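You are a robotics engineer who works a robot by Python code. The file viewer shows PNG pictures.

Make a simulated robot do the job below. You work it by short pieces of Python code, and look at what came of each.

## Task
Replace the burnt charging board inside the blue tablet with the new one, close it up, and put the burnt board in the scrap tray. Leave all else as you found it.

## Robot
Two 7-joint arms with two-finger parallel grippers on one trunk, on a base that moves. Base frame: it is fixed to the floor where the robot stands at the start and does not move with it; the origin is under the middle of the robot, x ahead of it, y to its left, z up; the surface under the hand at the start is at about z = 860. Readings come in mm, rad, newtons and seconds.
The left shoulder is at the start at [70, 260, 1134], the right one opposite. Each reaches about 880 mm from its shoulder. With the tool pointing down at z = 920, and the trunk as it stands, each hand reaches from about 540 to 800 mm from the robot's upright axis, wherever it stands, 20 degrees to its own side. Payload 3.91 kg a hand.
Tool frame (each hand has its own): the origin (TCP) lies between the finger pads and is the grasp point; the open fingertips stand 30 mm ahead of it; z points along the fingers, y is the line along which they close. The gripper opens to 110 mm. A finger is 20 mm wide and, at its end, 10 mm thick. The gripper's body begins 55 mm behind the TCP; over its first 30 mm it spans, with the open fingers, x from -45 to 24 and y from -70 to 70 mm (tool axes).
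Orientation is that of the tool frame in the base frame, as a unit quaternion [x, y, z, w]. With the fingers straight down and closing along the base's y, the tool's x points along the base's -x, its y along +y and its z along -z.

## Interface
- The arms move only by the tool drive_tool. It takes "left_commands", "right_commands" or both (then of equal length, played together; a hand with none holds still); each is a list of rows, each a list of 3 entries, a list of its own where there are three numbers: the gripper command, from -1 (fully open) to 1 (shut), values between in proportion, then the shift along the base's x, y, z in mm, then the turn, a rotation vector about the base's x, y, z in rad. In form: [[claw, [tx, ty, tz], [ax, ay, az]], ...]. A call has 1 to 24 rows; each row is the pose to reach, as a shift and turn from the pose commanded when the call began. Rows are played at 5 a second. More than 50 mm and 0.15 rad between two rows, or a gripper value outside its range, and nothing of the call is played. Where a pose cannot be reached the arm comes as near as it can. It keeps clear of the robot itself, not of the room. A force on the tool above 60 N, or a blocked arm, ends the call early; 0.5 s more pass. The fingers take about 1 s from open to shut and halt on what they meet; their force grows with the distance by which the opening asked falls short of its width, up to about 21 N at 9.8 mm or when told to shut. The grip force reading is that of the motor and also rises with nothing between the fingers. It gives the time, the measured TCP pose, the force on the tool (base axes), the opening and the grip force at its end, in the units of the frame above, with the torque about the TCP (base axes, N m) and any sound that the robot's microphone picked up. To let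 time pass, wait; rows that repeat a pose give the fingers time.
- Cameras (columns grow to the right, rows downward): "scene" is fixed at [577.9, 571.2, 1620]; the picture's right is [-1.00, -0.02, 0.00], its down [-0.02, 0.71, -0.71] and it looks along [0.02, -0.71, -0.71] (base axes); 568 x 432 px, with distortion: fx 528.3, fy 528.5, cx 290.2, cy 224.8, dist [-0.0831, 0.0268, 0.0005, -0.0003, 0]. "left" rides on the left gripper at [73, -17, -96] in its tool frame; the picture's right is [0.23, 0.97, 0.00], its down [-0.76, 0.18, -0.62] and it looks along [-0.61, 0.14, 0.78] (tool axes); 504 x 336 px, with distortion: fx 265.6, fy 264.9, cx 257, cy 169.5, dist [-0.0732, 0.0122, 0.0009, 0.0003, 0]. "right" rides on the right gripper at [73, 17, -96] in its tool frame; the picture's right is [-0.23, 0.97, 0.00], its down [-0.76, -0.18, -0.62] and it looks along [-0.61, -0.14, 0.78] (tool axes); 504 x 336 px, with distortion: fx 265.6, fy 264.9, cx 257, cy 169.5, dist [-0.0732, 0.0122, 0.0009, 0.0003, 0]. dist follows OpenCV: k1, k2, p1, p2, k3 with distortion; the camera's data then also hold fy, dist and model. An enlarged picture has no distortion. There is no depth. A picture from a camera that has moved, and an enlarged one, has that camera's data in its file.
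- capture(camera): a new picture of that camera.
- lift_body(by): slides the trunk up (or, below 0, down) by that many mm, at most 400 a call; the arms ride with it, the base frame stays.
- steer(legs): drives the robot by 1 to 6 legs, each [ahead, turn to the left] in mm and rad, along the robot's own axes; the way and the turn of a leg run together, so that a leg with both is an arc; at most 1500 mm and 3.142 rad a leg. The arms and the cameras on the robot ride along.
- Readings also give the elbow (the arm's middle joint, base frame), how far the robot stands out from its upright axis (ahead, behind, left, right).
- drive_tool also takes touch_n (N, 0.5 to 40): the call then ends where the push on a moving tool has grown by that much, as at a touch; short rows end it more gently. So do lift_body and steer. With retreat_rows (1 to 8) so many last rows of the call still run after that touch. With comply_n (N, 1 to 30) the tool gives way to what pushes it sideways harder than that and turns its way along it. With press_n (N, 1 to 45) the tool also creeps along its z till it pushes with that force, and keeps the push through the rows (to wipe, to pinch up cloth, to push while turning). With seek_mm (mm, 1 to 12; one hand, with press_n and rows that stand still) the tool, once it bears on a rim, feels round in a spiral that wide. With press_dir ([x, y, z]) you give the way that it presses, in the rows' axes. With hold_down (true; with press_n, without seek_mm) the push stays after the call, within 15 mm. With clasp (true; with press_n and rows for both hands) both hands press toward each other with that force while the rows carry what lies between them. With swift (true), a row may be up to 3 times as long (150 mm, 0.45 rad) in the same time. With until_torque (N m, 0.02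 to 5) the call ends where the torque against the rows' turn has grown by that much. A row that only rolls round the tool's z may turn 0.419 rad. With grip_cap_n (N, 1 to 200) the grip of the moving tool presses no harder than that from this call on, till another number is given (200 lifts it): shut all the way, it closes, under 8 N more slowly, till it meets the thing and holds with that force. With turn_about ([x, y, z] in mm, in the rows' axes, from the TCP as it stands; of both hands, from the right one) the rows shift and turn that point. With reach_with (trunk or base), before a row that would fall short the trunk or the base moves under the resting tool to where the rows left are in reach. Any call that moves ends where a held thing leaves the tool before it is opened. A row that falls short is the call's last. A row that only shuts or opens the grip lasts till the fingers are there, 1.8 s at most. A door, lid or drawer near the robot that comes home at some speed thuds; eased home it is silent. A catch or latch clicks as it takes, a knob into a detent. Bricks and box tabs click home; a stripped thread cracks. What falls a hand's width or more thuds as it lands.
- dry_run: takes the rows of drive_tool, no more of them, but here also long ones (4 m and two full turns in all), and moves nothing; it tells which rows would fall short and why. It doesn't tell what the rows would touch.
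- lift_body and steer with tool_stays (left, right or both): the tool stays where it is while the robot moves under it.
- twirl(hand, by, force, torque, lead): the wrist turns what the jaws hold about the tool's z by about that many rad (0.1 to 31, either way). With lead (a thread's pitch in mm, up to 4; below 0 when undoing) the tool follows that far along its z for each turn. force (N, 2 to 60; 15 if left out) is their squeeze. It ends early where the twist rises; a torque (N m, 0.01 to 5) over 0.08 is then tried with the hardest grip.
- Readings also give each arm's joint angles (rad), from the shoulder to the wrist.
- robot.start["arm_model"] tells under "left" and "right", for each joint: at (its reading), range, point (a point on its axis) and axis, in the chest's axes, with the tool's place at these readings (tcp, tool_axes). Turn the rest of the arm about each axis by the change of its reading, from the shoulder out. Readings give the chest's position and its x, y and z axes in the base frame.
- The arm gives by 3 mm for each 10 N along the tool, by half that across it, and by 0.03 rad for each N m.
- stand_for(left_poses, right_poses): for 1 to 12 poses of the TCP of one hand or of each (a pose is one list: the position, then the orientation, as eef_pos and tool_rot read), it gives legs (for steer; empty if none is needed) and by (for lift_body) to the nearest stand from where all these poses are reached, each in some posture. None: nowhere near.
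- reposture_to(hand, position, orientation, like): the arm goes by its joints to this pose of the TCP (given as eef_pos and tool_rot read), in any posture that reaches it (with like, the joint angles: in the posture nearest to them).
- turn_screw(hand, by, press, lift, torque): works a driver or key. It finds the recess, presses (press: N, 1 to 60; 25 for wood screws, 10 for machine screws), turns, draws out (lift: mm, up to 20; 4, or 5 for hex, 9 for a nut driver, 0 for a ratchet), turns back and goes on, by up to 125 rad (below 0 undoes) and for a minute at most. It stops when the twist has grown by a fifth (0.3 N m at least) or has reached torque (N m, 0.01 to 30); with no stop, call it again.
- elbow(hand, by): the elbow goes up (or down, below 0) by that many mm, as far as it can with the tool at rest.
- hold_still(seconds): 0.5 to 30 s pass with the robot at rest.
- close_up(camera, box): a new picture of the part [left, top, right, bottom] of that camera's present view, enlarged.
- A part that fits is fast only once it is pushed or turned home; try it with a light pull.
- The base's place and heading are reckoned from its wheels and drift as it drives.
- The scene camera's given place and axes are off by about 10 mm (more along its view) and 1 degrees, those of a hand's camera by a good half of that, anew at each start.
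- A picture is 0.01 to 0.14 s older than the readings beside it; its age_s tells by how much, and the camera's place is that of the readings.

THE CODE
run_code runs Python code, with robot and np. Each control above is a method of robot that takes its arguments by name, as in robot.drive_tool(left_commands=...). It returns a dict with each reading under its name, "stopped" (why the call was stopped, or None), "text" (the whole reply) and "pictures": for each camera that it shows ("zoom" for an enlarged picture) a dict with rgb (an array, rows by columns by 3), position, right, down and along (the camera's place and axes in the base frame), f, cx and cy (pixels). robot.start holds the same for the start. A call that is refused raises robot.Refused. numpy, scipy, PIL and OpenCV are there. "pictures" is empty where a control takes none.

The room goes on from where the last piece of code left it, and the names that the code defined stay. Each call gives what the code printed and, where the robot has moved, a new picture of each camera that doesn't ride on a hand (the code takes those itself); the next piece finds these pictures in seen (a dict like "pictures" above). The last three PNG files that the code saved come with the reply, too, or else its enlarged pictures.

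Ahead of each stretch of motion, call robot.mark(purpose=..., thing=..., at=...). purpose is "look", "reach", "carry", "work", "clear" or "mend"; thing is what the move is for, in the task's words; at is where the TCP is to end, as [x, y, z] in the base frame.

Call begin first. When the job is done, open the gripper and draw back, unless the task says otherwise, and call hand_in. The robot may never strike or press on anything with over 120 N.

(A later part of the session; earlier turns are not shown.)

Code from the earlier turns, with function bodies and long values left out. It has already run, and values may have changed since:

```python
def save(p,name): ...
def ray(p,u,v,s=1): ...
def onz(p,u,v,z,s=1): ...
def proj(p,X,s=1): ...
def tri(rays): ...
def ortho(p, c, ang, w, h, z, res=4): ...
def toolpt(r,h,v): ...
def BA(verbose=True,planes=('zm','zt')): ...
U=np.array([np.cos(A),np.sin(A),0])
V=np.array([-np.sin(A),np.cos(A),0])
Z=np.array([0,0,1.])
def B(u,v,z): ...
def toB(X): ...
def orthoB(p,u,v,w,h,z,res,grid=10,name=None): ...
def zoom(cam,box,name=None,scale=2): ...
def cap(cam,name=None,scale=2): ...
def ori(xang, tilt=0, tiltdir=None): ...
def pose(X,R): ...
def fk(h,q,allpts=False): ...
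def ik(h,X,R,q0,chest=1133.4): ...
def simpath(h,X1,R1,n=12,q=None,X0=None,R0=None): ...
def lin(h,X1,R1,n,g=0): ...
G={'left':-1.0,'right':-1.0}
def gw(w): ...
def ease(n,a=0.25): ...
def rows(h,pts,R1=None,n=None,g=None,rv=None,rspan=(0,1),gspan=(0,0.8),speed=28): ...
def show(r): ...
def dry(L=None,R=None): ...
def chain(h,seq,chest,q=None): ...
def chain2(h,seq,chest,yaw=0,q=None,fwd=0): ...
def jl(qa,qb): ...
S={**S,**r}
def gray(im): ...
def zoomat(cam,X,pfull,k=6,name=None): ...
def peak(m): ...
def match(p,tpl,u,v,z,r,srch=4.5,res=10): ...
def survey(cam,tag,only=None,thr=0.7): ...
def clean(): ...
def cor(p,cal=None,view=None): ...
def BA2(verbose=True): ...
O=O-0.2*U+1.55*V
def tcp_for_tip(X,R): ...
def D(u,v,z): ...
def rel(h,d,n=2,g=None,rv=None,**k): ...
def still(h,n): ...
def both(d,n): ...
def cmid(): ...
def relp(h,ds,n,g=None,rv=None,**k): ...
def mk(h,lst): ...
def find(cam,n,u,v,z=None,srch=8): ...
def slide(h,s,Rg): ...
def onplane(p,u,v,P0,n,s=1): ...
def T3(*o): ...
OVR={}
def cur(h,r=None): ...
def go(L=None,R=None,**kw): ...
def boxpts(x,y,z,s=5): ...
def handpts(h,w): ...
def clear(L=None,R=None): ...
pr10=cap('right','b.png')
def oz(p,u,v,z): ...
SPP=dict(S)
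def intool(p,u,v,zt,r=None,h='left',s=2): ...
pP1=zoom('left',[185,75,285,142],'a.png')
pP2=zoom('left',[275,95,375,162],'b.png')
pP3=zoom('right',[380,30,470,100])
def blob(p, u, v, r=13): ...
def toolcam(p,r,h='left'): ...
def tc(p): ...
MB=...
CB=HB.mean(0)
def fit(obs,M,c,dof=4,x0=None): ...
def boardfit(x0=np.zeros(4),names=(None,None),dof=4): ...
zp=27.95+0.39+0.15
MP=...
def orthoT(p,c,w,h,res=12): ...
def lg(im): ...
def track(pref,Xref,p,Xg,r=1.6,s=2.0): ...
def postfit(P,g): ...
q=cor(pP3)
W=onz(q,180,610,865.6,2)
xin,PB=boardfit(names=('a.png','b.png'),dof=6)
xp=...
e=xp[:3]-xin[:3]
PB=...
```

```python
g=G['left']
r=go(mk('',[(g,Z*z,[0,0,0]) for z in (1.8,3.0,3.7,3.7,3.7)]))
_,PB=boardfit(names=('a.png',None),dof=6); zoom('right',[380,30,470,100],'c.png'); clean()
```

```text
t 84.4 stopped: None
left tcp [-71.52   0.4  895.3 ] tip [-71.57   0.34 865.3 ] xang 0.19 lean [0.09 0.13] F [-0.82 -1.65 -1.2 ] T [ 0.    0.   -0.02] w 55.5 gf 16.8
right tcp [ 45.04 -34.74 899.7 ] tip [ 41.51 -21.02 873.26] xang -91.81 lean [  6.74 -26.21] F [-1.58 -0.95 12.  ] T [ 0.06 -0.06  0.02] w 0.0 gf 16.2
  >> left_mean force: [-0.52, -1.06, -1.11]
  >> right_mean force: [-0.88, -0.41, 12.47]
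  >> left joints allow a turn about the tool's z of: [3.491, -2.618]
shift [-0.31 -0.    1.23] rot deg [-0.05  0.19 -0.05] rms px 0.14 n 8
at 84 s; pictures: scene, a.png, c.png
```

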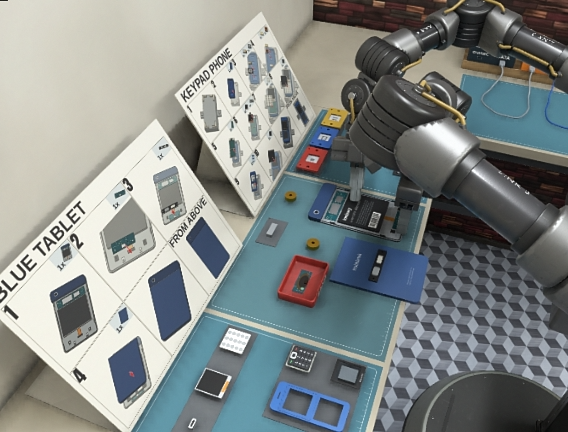

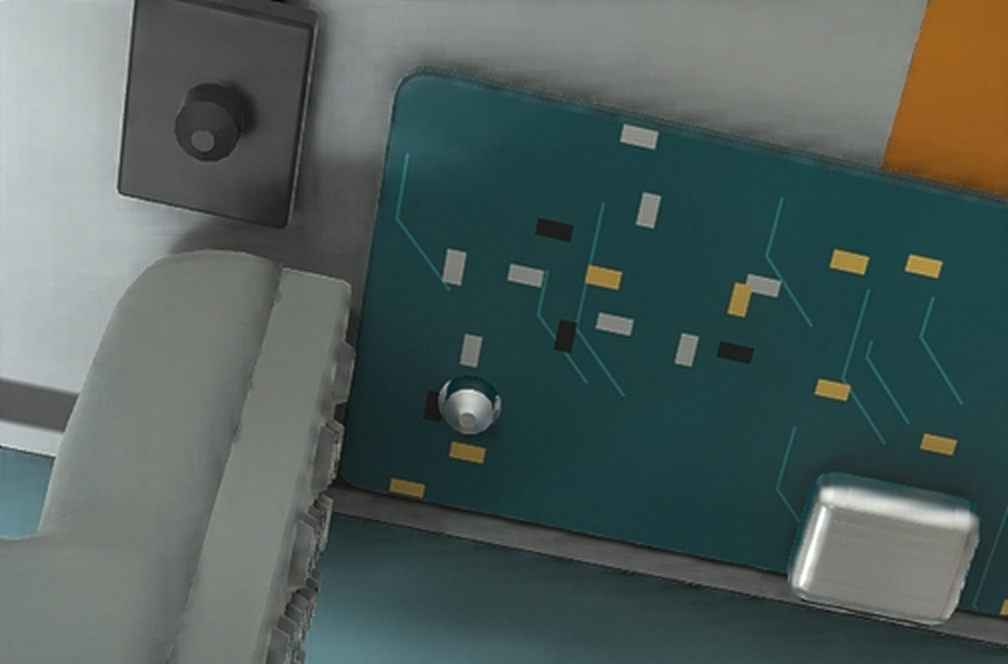

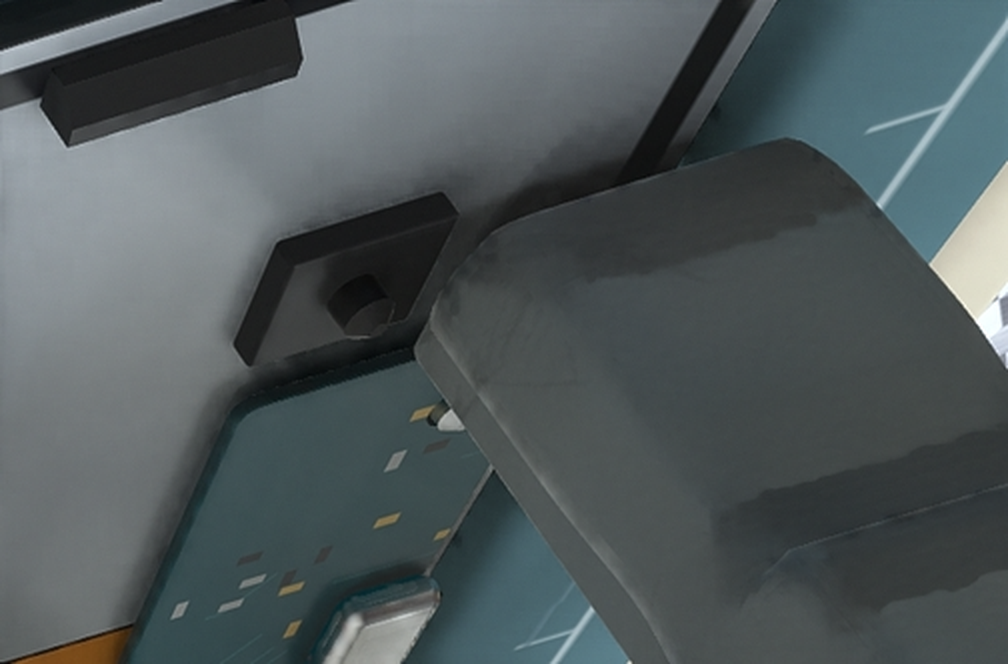

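```python
robot.mark(purpose='clear',thing='new charging board',at=(cur('left')[0]+[0,0,15]).tolist())
r=go(mk('',[(gw(64),D(0,0,0),[0,0,0])]),quiet=True); print([l for l in r['text'].split('\n') if 'heard' in l])
XS=np.array(SPP['left_eef_pos'])+D(-0.3,-0.3,6.5)
robot.mark(purpose='reach',thing='speaker bar',at=SPP['left_eef_pos'] if isinstance(SPP['left_eef_pos'],list) else list(map(float,SPP['left_eef_pos'])))
a=cur('left')[0]
L=rows('left',[a+D(-1,3,14),a+D(10,70,22),XS+D(0,-6,6),XS],ori(0.07),n=10,g=gw(92),gspan=(0.2,0.75)); print(clear(L))
r=go(L)
SB=([165,85,265,152],[270,110,370,177],[190,0,330,90])
PS=[zoom('left',b,n) for b,n in zip(SB,('a.png','b.png'))]; zoom('right',[370,40,470,130],'c.png'); clean()
```

```text
[]
[28, 30, 41, 44, 60, 80, 97, 109, 114, 115]
t 87.5 stopped: None
left tcp [-47.78 141.62 901.7 ] tip [-47.83 141.55 871.7 ] xang -0.04 lean [0.09 0.13] F [ 0.   -0.32  0.4 ] T [-0.01  0.01 -0.01] w 92.3 gf 0.1
right tcp [ 45.01 -34.65 899.7 ] tip [ 41.46 -20.93 873.26] xang -91.63 lean [  6.78 -26.21] F [-1.55 -0.73 12.4 ] T [ 0.06 -0.05  0.02] w 0.0 gf 16.7
  >> left joints allow a turn about the tool's z of: [3.316, -2.618]
at 88 s; pictures: scene, a.png, b.png, c.png
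```

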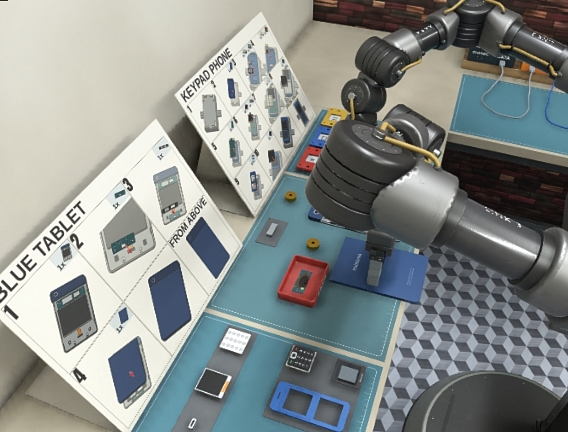

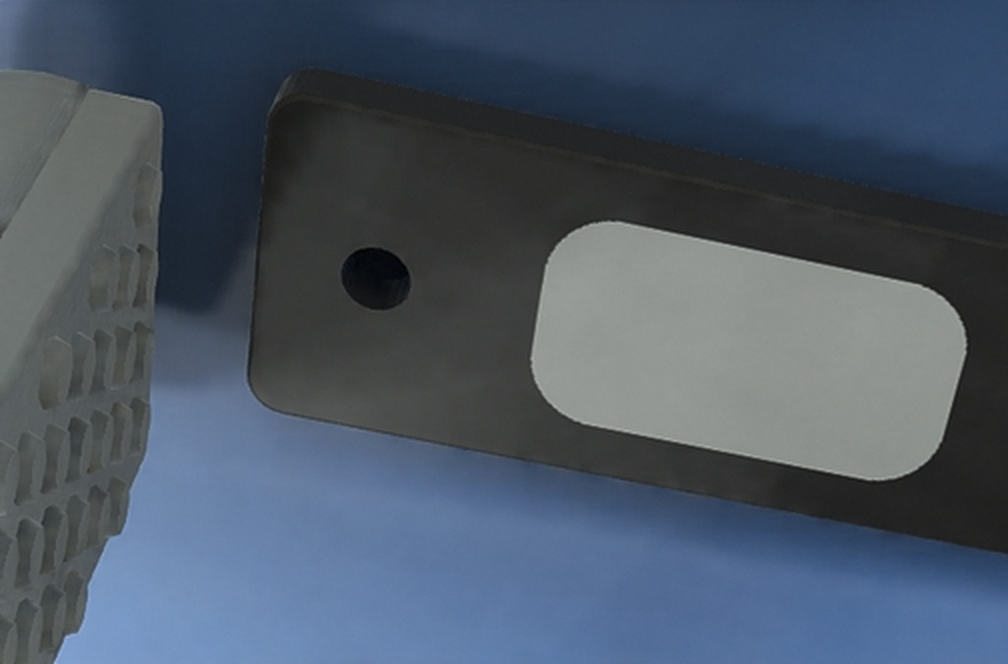

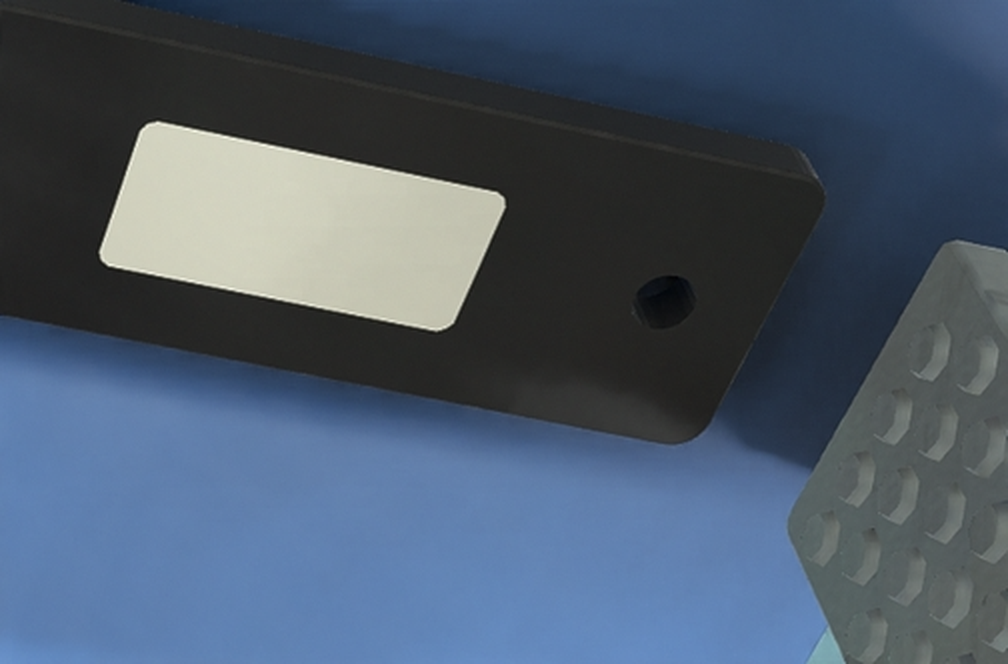

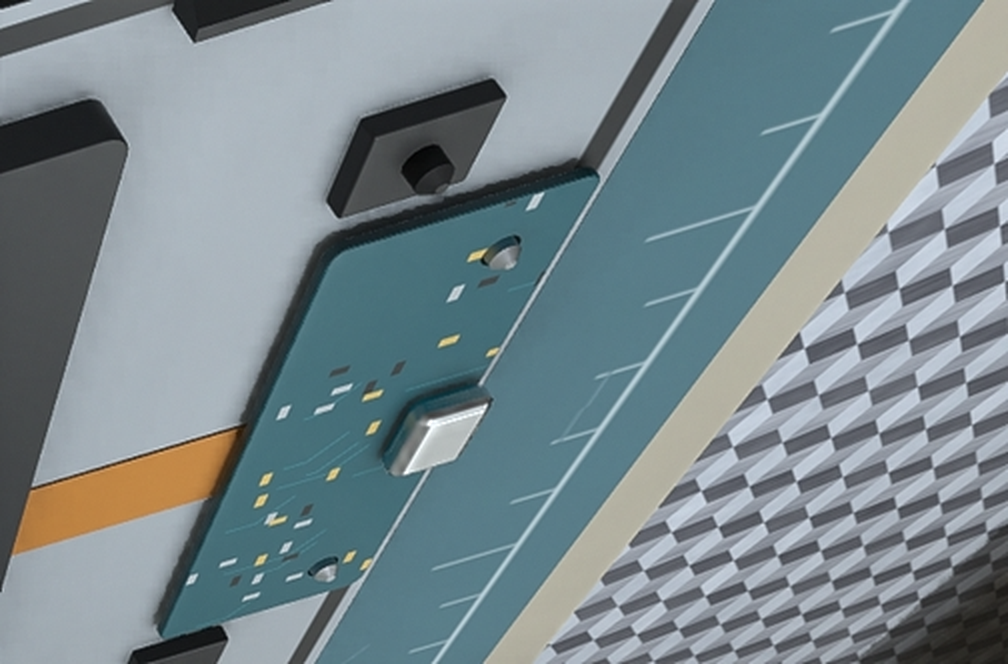

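```python
from scipy.optimize import brentq
SPC=np.linalg.norm(MP[2]-MP[6]); print('pin spacing',SPC,MP[2],MP[6])
def pair(o1,o2,sp):
    f=lambda z:[onz(tc(p),u,v,z,2) for p,u,v in (o1,o2)]
    z=brentq(lambda z:np.linalg.norm(np.subtract(*f(z)))-sp,0,90); a,b=f(z); return (a+b)/2,np.degrees(np.arctan2(a[0]-b[0],b[1]-a[1]))
c,yw=pair((PS[0],376,278),(PS[1],664,302),SPC); print(c,yw)
d=D(c[0]-1.8,-(c[1]-0.35),-(c[2]-27.0)); print(toB(O+d))
if abs(c[1])<3 and 2<c[2]-27<8:
    r=go(mk('',[(gw(92),d*0.6,[0,0,0]),(gw(89),d,[0,0,0])]+[(gw(70),d,[0,0,0])]*3))
    PS=[zoom('left',b,n) for b,n in zip(SB,('a.png','b.png'))]; clean()
```

```text
pin spacing 71.10116884873061 [ 18.2  -35.07  24.9 ] [17.53 36.03 24.9 ]
[ 2.45 -0.17 32.37] 0.2267650597646562
[ 0.65  0.52 -5.37]
t 89.2 stopped: None
left tcp [-48.99 142.7  896.9 ] tip [-48.91 142.59 866.9 ] xang -0.04 lean [-0.15  0.21] F [-0.25 -0.51  0.8 ] T [ 0.01  0.   -0.01] w 83.5 gf 20.8
right tcp [ 45.01 -34.65 899.7 ] tip [ 41.46 -20.93 873.26] xang -91.63 lean [  6.78 -26.21] F [-0.54 -1.23 12.4 ] T [ 0.05 -0.03  0.02] w 0.0 gf 16.4
  >> left_mean force: [-0.03, 0.01, 0.53]
  >> right_mean force: [-1.65, -0.72, 12.22]
  >> left joints allow a turn about the tool's z of: [3.316, -2.618]
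at 89 s; pictures: scene, a.png, b.png
```

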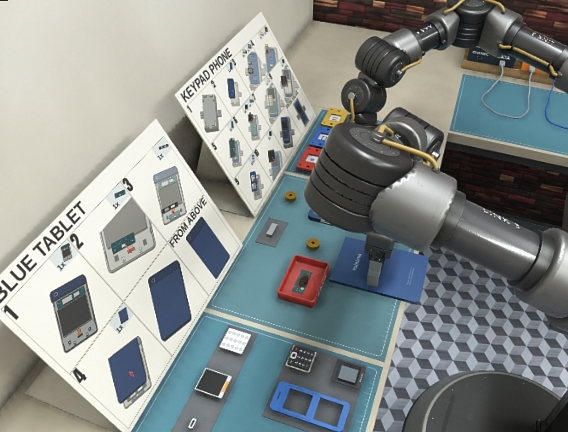

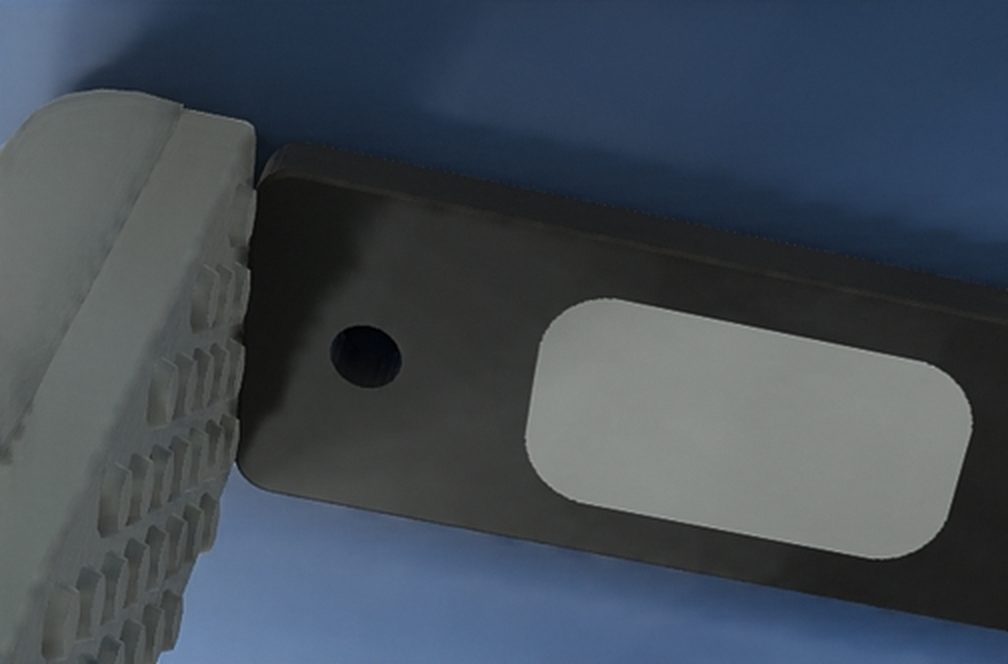

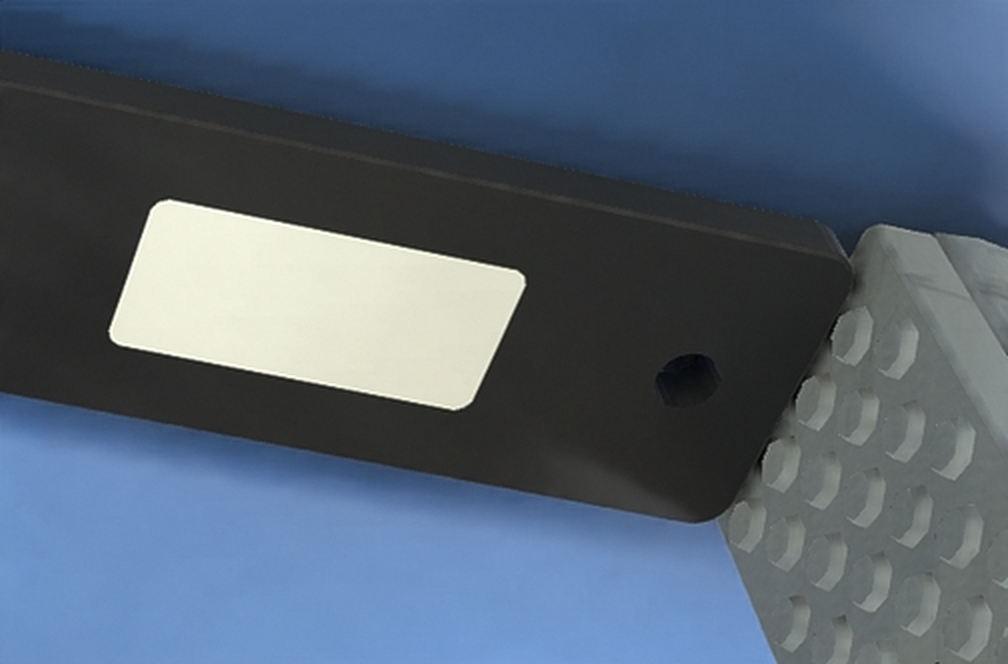

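```python
cS,yw=pair((PS[0],366,356),(PS[1],688,381),SPC); print(cS,yw)
XB=B(-54.3-cS[0],0.2,905)
robot.mark(purpose='carry',thing='speaker bar',at=(XB-[0,0,9.5]).tolist())
a=cur('left')[0]
L=rows('left',[a+D(0,-8,13),XB+D(0,25,8),XB],ori(0.1),n=9); print(clear(L))
r=go(L)
SB2=([165,75,265,142],[280,100,380,167])
PS=[zoom('left',b,n) for b,n in zip(SB2,('a.png','b.png'))]; pRS=zoom('right',[370,40,470,130],'c.png'); pBC=zoom('left',SB[2]); clean()
```

```text
[ 1.16  0.33 26.86] 0.22191199798791164
[124, 119, 105, 79, 50, 31, 27, 26, 26]
t 91.4 stopped: None
left tcp [-54.64   1.31 905.  ] tip [-54.56   1.2  875.  ] xang -0.04 lean [-0.15  0.21] F [-0.54 -0.92  0.2 ] T [0.02 0.01 0.02] w 83.5 gf 20.8
right tcp [ 45.01 -34.65 899.7 ] tip [ 41.42 -20.89 873.28] xang -91.77 lean [  6.85 -26.28] F [-0.76 -0.25 12.6 ] T [ 0.04 -0.01  0.  ] w 0.0 gf 16.3
  >> left joints allow a turn about the tool's z of: [3.491, -2.618]
at 91 s; pictures: scene, a.png, b.png, c.png
```

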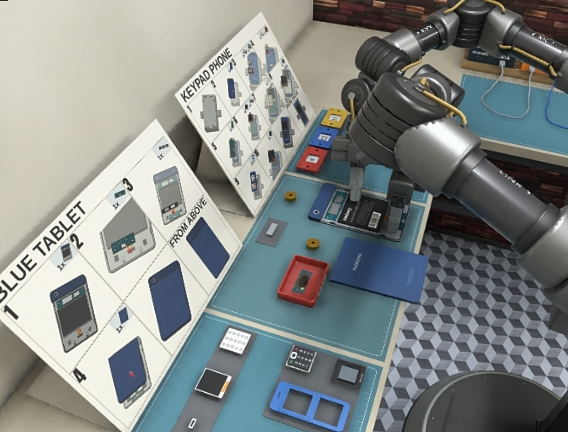

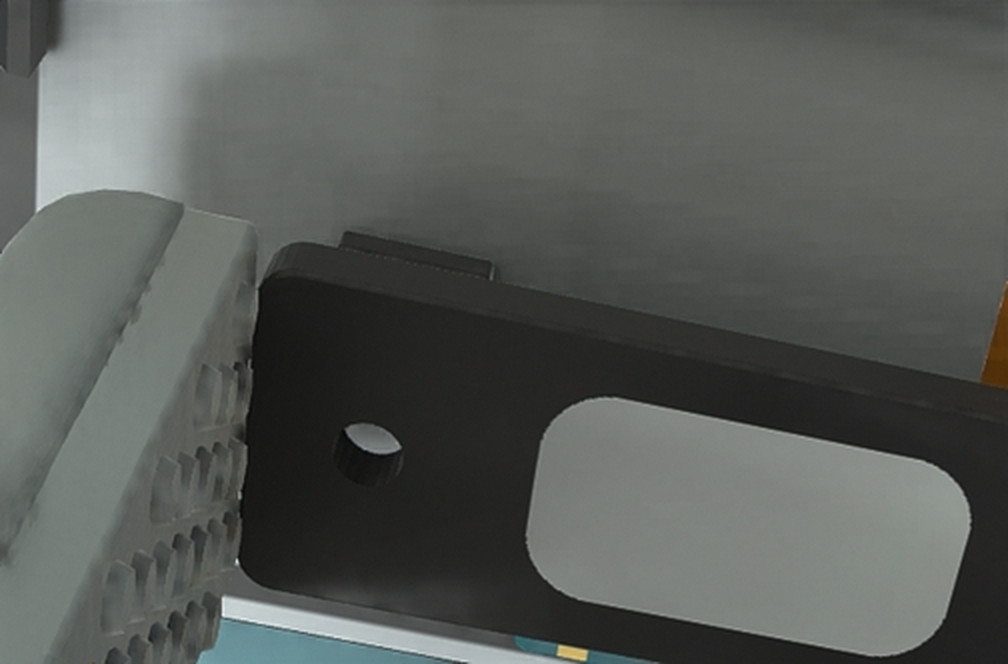

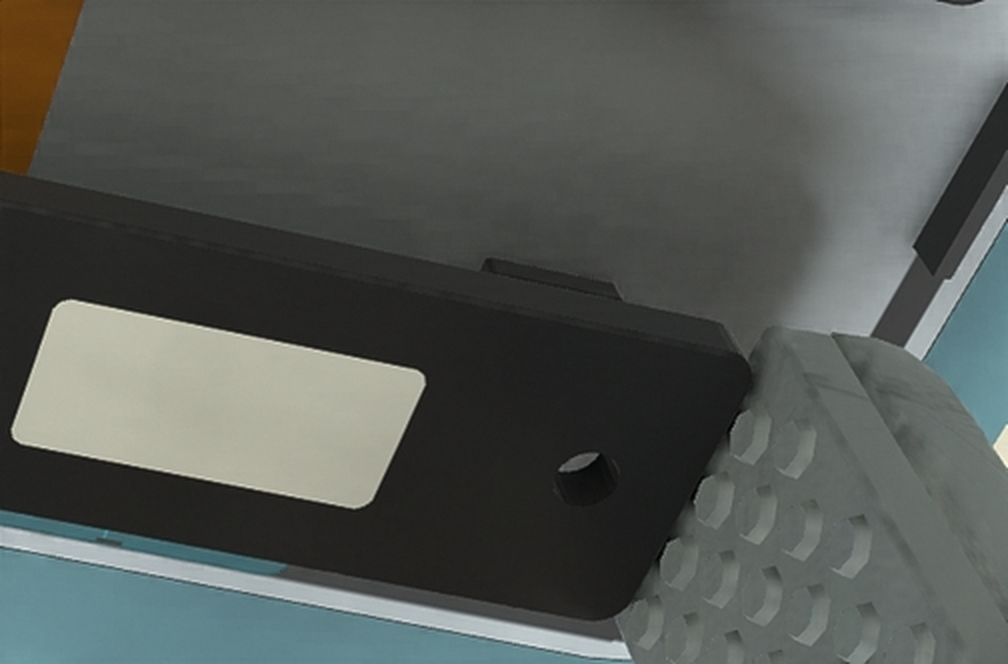

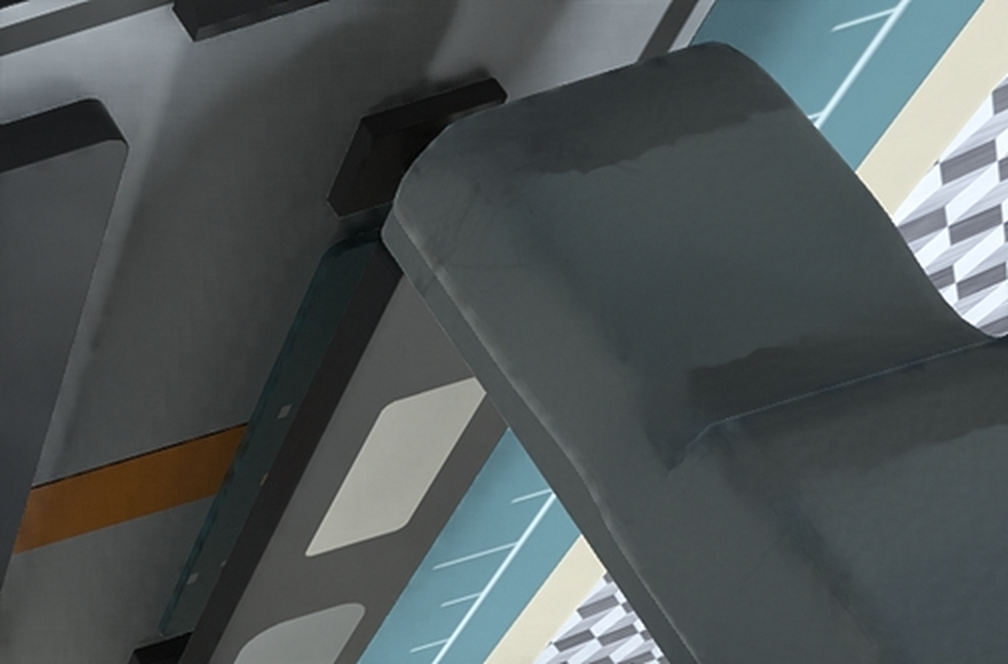

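```python
mid=(MP[2]+MP[6])/2; ax=(MP[6]-MP[2])/SPC
Ro=onz(tc(pP2),888,147,zp+1.9,2)-[0.26,0.34,0.39]; Ri=MP[5]
mir=lambda X:X-2*((X-mid)@ax)*ax
MQ=np.array([Ri,Ro,mir(Ri),mir(Ro),MB[5]])
cS,yw=pair((PS[0],368,455),(PS[1],587,479),SPC); print(cS,yw)
x=fit([(PS[1],(487,257)),(PS[1],(614,281)),(PS[0],(494,261)),(PS[0],(345,230)),(PS[0],(572,652))],MQ,mid,x0=np.array([-17,0,10,0.]))
e=mid+x[:3]-cS; print('to go',e,'pins yaw',np.degrees(np.arctan2(-ax[0],ax[1])+x[3]))
q=cor(pRS); a=onz(cor(pr10),770,201,869.3,2); print(proj(q,a+D(-e[0],e[1],e[2]),2),'seen 303,558')
```

```text
[ 1.13  0.35 26.92] 0.16670681343786461
shift [-17.66  -0.2   12.17] rot deg [-0.25] rms px 0.95 n 5
to go [-0.92 -0.06 10.15] pins yaw 0.28743728290387577
[[297.36 569.67]] seen 303,558
at 91 s; pictures: none, as the robot has not moved
```

```python
robot.mark(purpose='work',thing='speaker bar',at=(cur('left')[0]+D(e[0],-e[1],-e[2])).tolist())
lat=D(e[0]*0.85,-e[1],0); g=G['left']
r=go(mk('',[(g,lat-Z*z,[0,0,0]) for z in (1.5,4.5,6.5,8,9.4,e[2]+0.6,e[2]+1.8,e[2]+2.8)]))
PS=[zoom('left',b,n) for b,n in zip(SB2,('a.png','b.png'))]; zoom('right',[370,40,470,130],'c.png'); clean()
```

```text
t 93.2 stopped: None
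left tcp [-55.05   0.01 895.5 ] tip [-54.97  -0.1  865.5 ] xang -0.04 lean [-0.15  0.21] F [-1.36 -0.35  9.7 ] T [ 0.05  0.04 -0.04] w 83.5 gf 20.7
right tcp [ 45.01 -34.65 899.7 ] tip [ 41.49 -20.88 873.28] xang -91.62 lean [  6.71 -26.29] F [-0.28 -1.04 11.  ] T [ 0.02 -0.06  0.  ] w 0.0 gf 16.9
  >> left joints allow a turn about the tool's z of: [3.491, -2.618]
  >> heard: snap
at 93 s; pictures: scene, a.png, b.png, c.png
```

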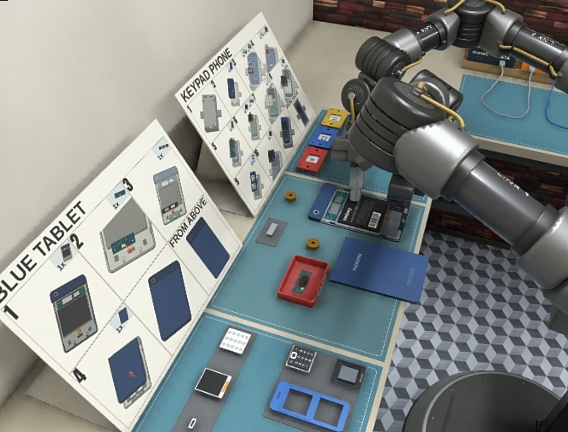

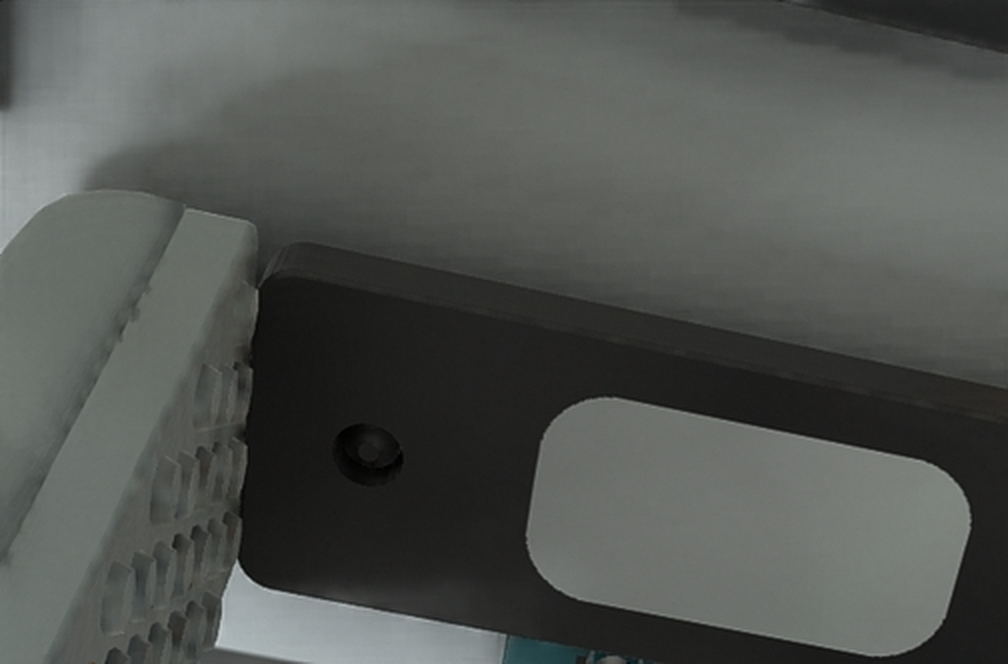

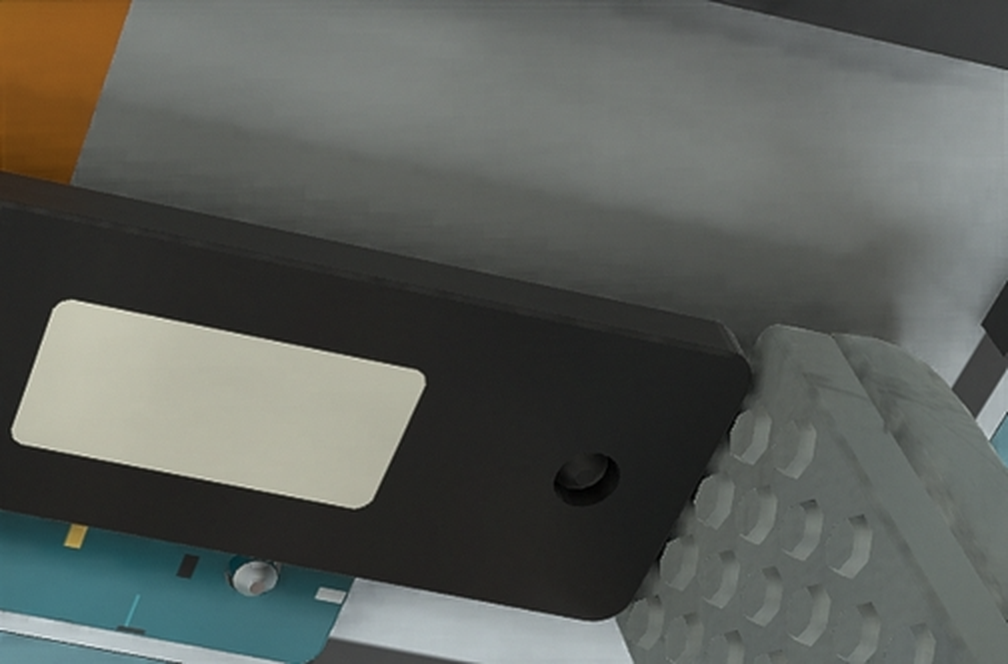

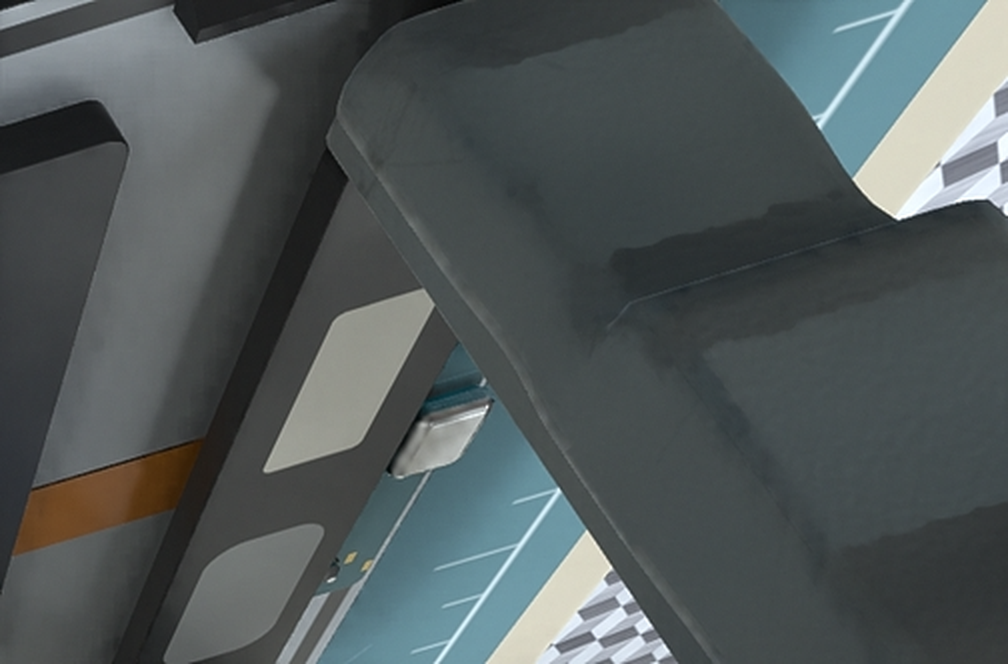

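```python
g=G['left']
r=go(mk('',[(g,Z*z,[0,0,0]) for z in (1.8,3.0,3.6,3.6,3.6)]))
zoom('right',[370,40,470,130],'c.png')
pC=zoom('scene',[318,215,438,307]); orthoB(pC,-50,125,190,210,865.8,4.5,10,'a.png'); pC2=zoom('scene',[300,175,420,260]); orthoB(pC2,24,0,150,220,862.3,4.3,10,'b.png'); clean()
```

```text
t 94.3 stopped: None
left tcp [-54.95   0.04 895.6 ] tip [-54.94  -0.02 865.6 ] xang -0.04 lean [-0.02  0.11] F [-0.57 -1.46 -0.8 ] T [-0.03  0.01 -0.02] w 83.5 gf 20.7
right tcp [ 45.1  -34.62 899.7 ] tip [ 41.51 -20.87 873.28] xang -91.66 lean [  6.87 -26.26] F [-1.36 -0.03 13.3 ] T [ 0.06 -0.03 -0.01] w 0.0 gf 15.7
  >> left_mean force: [-0.97, -0.97, -0.67]
  >> right_mean force: [-1.47, -0.13, 12.02]
  >> left joints allow a turn about the tool's z of: [3.491, -2.618]
at 94 s; pictures: scene, c.png, a.png, b.png
```

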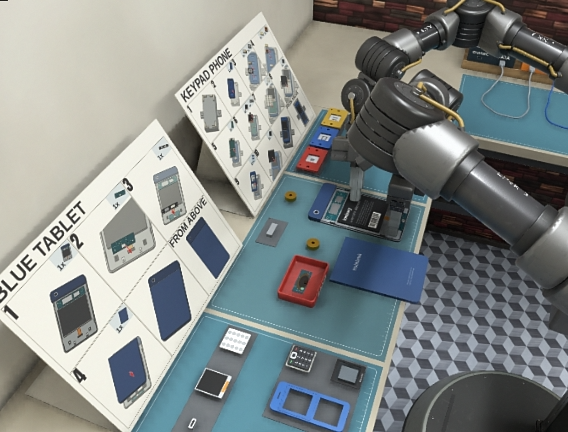

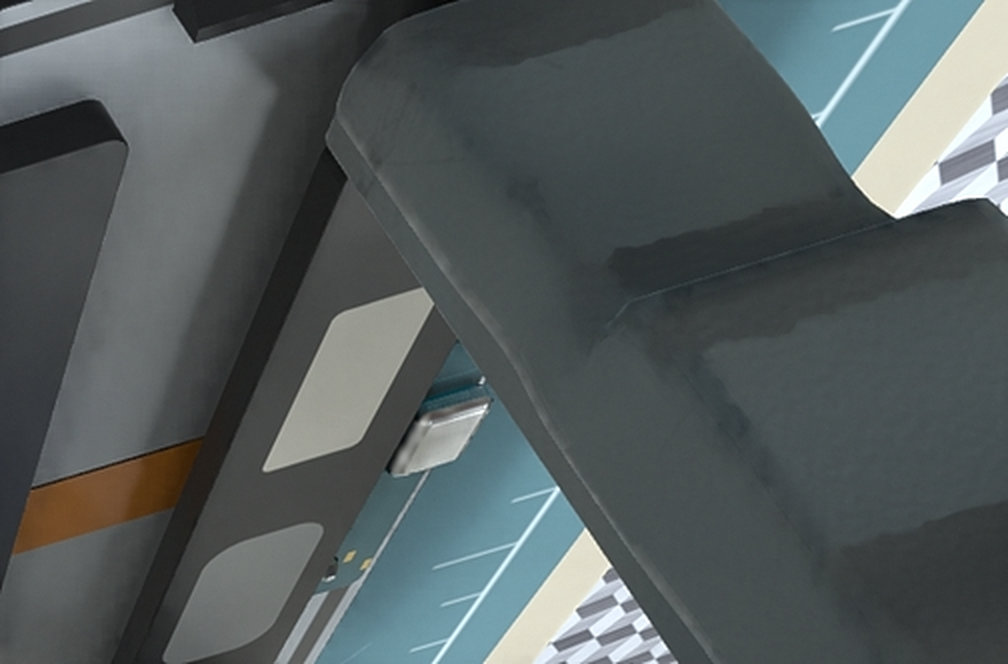

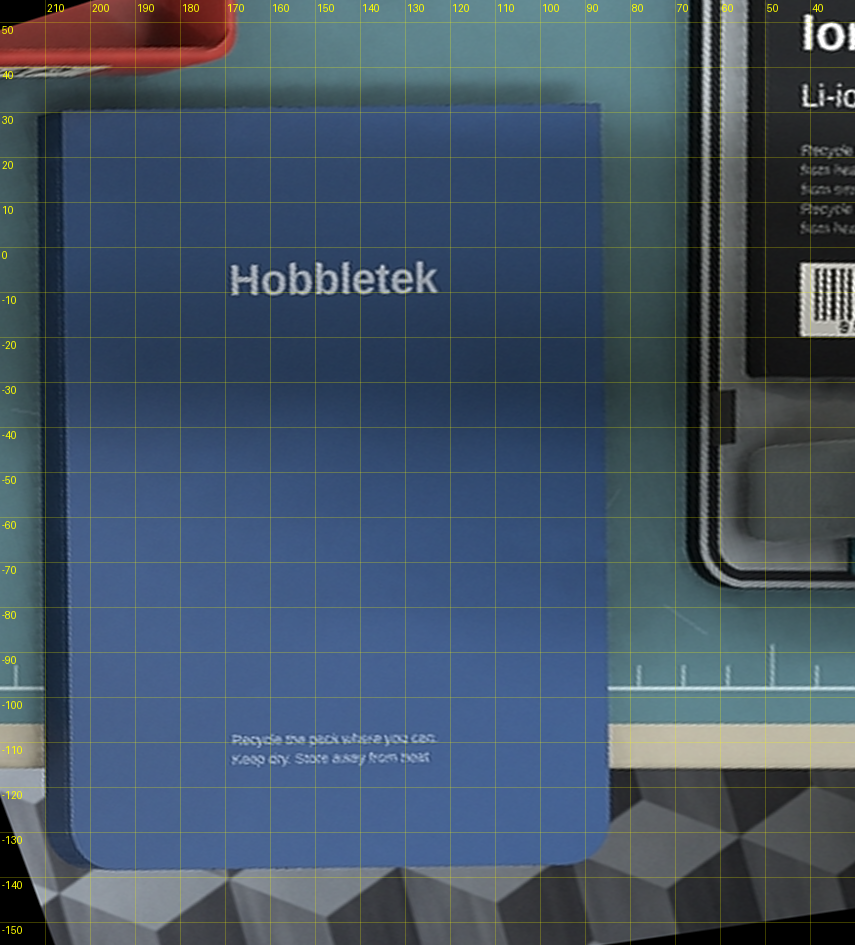

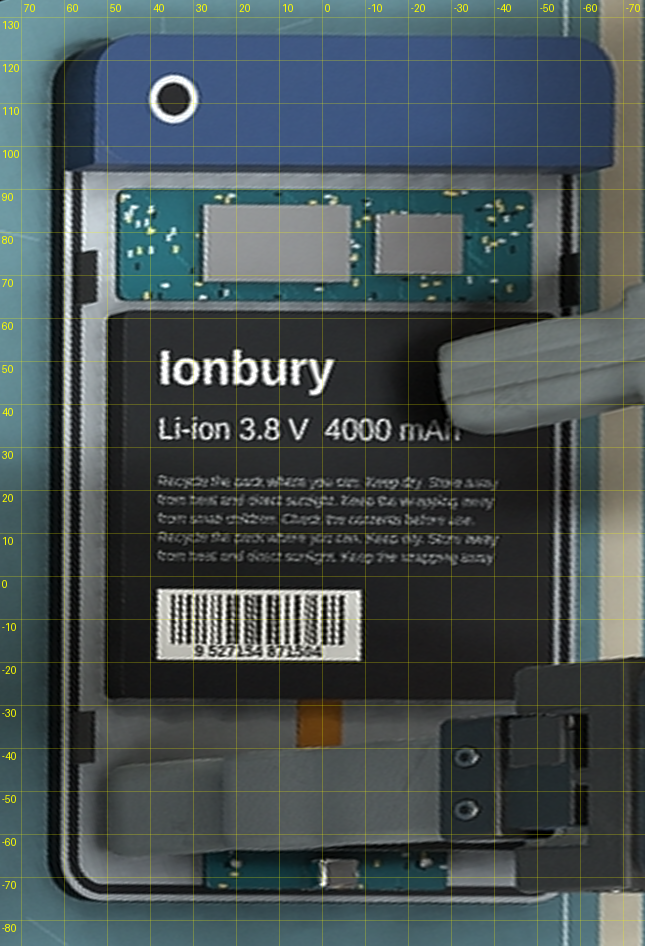

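```python
robot.mark(purpose='clear',thing='speaker bar',at=(cur('left')[0]+[0,0,15]).tolist())
r=go(mk('',[(gw(91),D(0,0,0),[0,0,0])]),quiet=True); print([l for l in r['text'].split('\n') if 'heard' in l])
yaw=np.radians(0.7); uh=np.cos(yaw)*U+np.sin(yaw)*V; vh=-np.sin(yaw)*U+np.cos(yaw)*V
C=B(-53.3,145.5,0)
RL=ori(90.7,5.5,vh); RR=ori(-89.3,5.5,-vh)
XL=tcp_for_tip(C+74*vh+869.5*Z,RL); XR=tcp_for_tip(C-72.8*vh+869.5*Z,RR)
OVR['right']=(B(45.2,-35.3,892.6),cur('right',S)[1])
a,b=cur('left')[0],cur('right')[0]
L=rows('left',[a+D(-2,6,20),a+D(-4,110,30),XL+D(0,0,16),XL],RL,n=18,g=gw(60),gspan=(0.2,0.8),rspan=(0.14,1)); R=rows('right',[b+D(0,-3,20),b+D(-10,8,27),XR+D(22,-18,20),XR+D(0,0,12),XR],RR,n=18,g=gw(60),gspan=(0.3,0.8),rspan=(0.3,0.85))
print(clear(L,R),np.max(np.linalg.norm(np.diff([r[2] for r in L],axis=0),axis=1)))
print([np.round(toB(a+r[1])-[0,0,30]).tolist() for r in L]); print([np.round(toB(b+r[1])-[0,0,30]).tolist() for r in R])
t=robot.dry_run(left_commands=L,right_commands=R)['text']; print(t)
if 'every row' in t and min(clear(L,R))>12:
    robot.mark(purpose='reach',thing='back cover of the blue tablet',at=(XL-[0,0,8]).tolist())
    r=go(L,R)
    pl11=cap('left','a.png'); pr11=cap('right','b.png'); clean()
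```

```text
[]
[26, 27, 27, 29, 20, 21, 30, 30, 30, 33, 45, 54, 56, 55, 57, 57, 58, 58] 0.1364459270174748
[[-55.0, -1.0, 867.0], [-55.0, 0.0, 872.0], [-56.0, 2.0, 880.0], [-57.0, 6.0, 886.0], [-59.0, 18.0, 889.0], [-59.0, 38.0, 892.0], [-59.0, 62.0, 894.0], [-59.0, 87.0, 895.0], [-59.0, 110.0, 896.0], [-59.0, 134.0, 895.0], [-57.0, 161.0, 894.0], [-56.0, 188.0, 892.0], [-55.0, 210.0, 890.0], [-54.0, 221.0, 887.0], [-54.0, 222.0, 883.0], [-54.0, 222.0, 876.0], [-54.0, 222.0, 871.0], [-54.0, 222.0, 869.0]]
[[45.0, -36.0, 864.0], [46.0, -37.0, 868.0], [46.0, -38.0, 875.0], [45.0, -38.0, 882.0], [42.0, -35.0, 887.0], [34.0, -26.0, 890.0], [25.0, -15.0, 890.0], [14.0, -1.0, 890.0], [2.0, 14.0, 890.0], [-10.0, 29.0, 889.0], [-21.0, 42.0, 889.0], [-32.0, 53.0, 889.0], [-43.0, 62.0, 887.0], [-51.0, 69.0, 883.0], [-52.0, 70.0, 879.0], [-52.0, 70.0, 874.0], [-52.0, 70.0, 871.0], [-52.0, 70.0, 869.0]]
every row is in reach
t 100.2 stopped: None
left tcp [-54.63 222.95 900.  ] tip [-54.53 220.09 870.14] xang 90.64 lean [-0.18  5.47] F [-0.32 -0.63 -0.1 ] T [0.03 0.05 0.02] w 59.9 gf 0.0
right tcp [-54.04  68.89 899.6 ] tip [-53.92  71.74 869.74] xang -89.25 lean [-0.22 -5.45] F [ 0.29 -0.54 -0.1 ] T [-0.01  0.02 -0.03] w 59.7 gf 0.1
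  >> left joints allow a turn about the tool's z of: [4.712, -1.047]
  >> right joints allow a turn about the tool's z of: [1.222, -4.887]
at 100 s; pictures: scene, a.png, b.png
```

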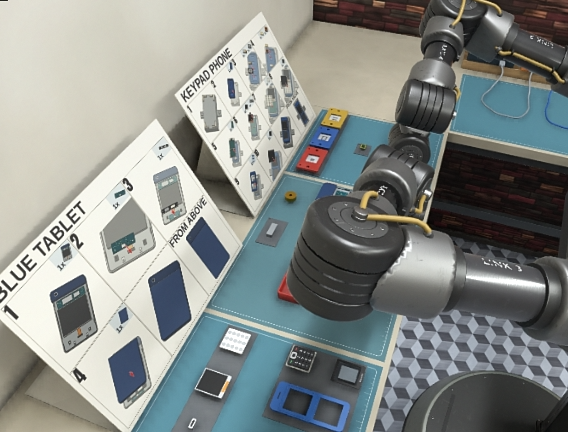

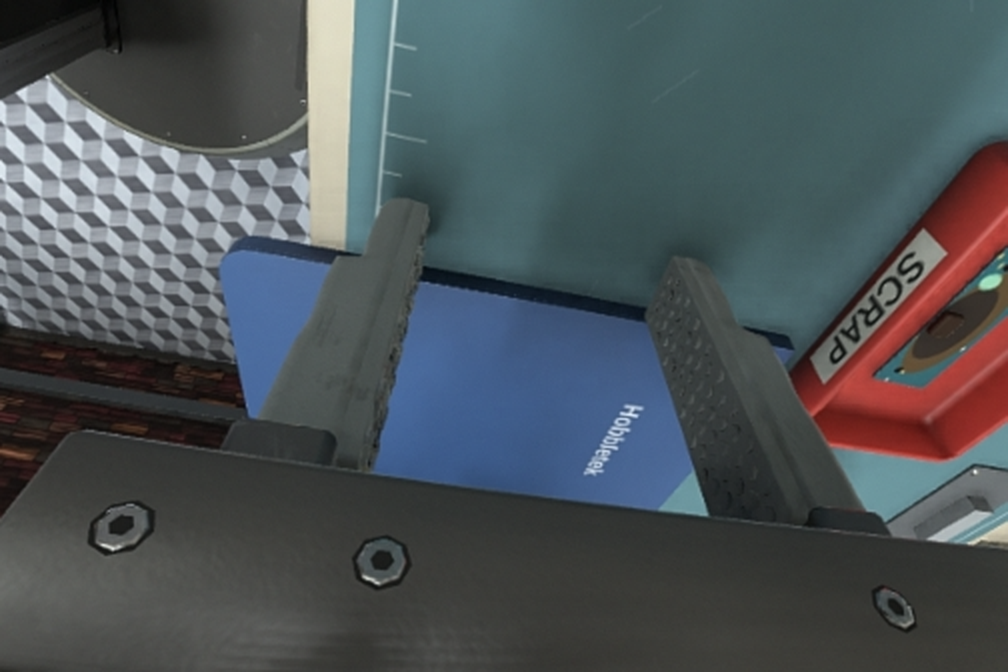

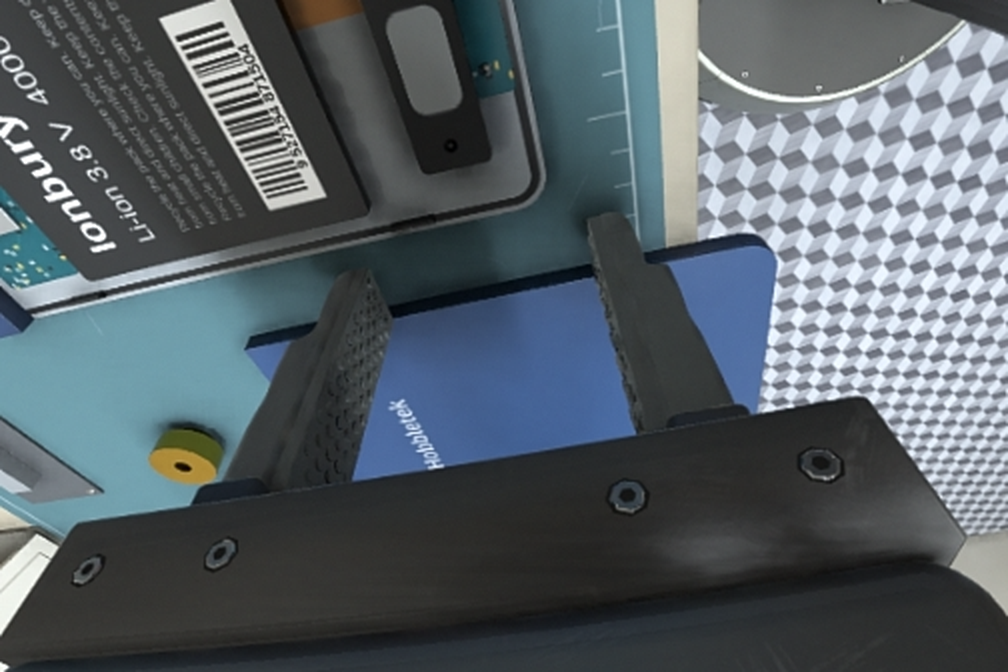

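```python
er=oz(pr11,500,297,866.9); et=oz(pr11,300,255,863.4); el=oz(pl11,540,302,866.9); print(er,et,el)
tl=toB(toolpt(S,'left',[0,0,30])); tr=toB(toolpt(S,'right',[0,0,30])); print('gaps',er[1]-tr[1]-10,tr[1]-10-et[1],tl[1]-10-el[1])
dL=D(0.8,-(tl[1]-10-el[1]-2.2),861.3-tl[2]); dR=D(0.4,er[1]-tr[1]-10-1.8,861.3-tr[2])
r=go(rel('left',dL,3),rel('right',dR,3))
zoom('left',[270,120,390,200],'a.png'); zoom('right',[140,110,260,190],'b.png'); clean()
```

```text
[-55.65  84.84 866.9 ] [ -3.94  58.78 863.4 ] [-50.62 205.59 866.9 ]
gaps 3.096911539406733 2.9654234272862894 4.493256187478153
t 101.3 stopped: None
left tcp [-53.42 220.3  893.  ] tip [-53.33 217.43 863.14] xang 90.57 lean [-0.18  5.47] F [ 0.19 -0.57 -0.1 ] T [-0.    0.01 -0.03] w 59.9 gf 0.0
right tcp [-52.43  71.32 891.6 ] tip [-52.31  74.18 861.74] xang -89.25 lean [-0.22 -5.45] F [ 0.41  1.61 -0.2 ] T [-0.01 -0.   -0.01] w 59.7 gf 0.0
  >> left joints allow a turn about the tool's z of: [4.712, -1.047]
  >> right joints allow a turn about the tool's z of: [1.222, -4.887]
at 101 s; pictures: scene, a.png, b.png
```

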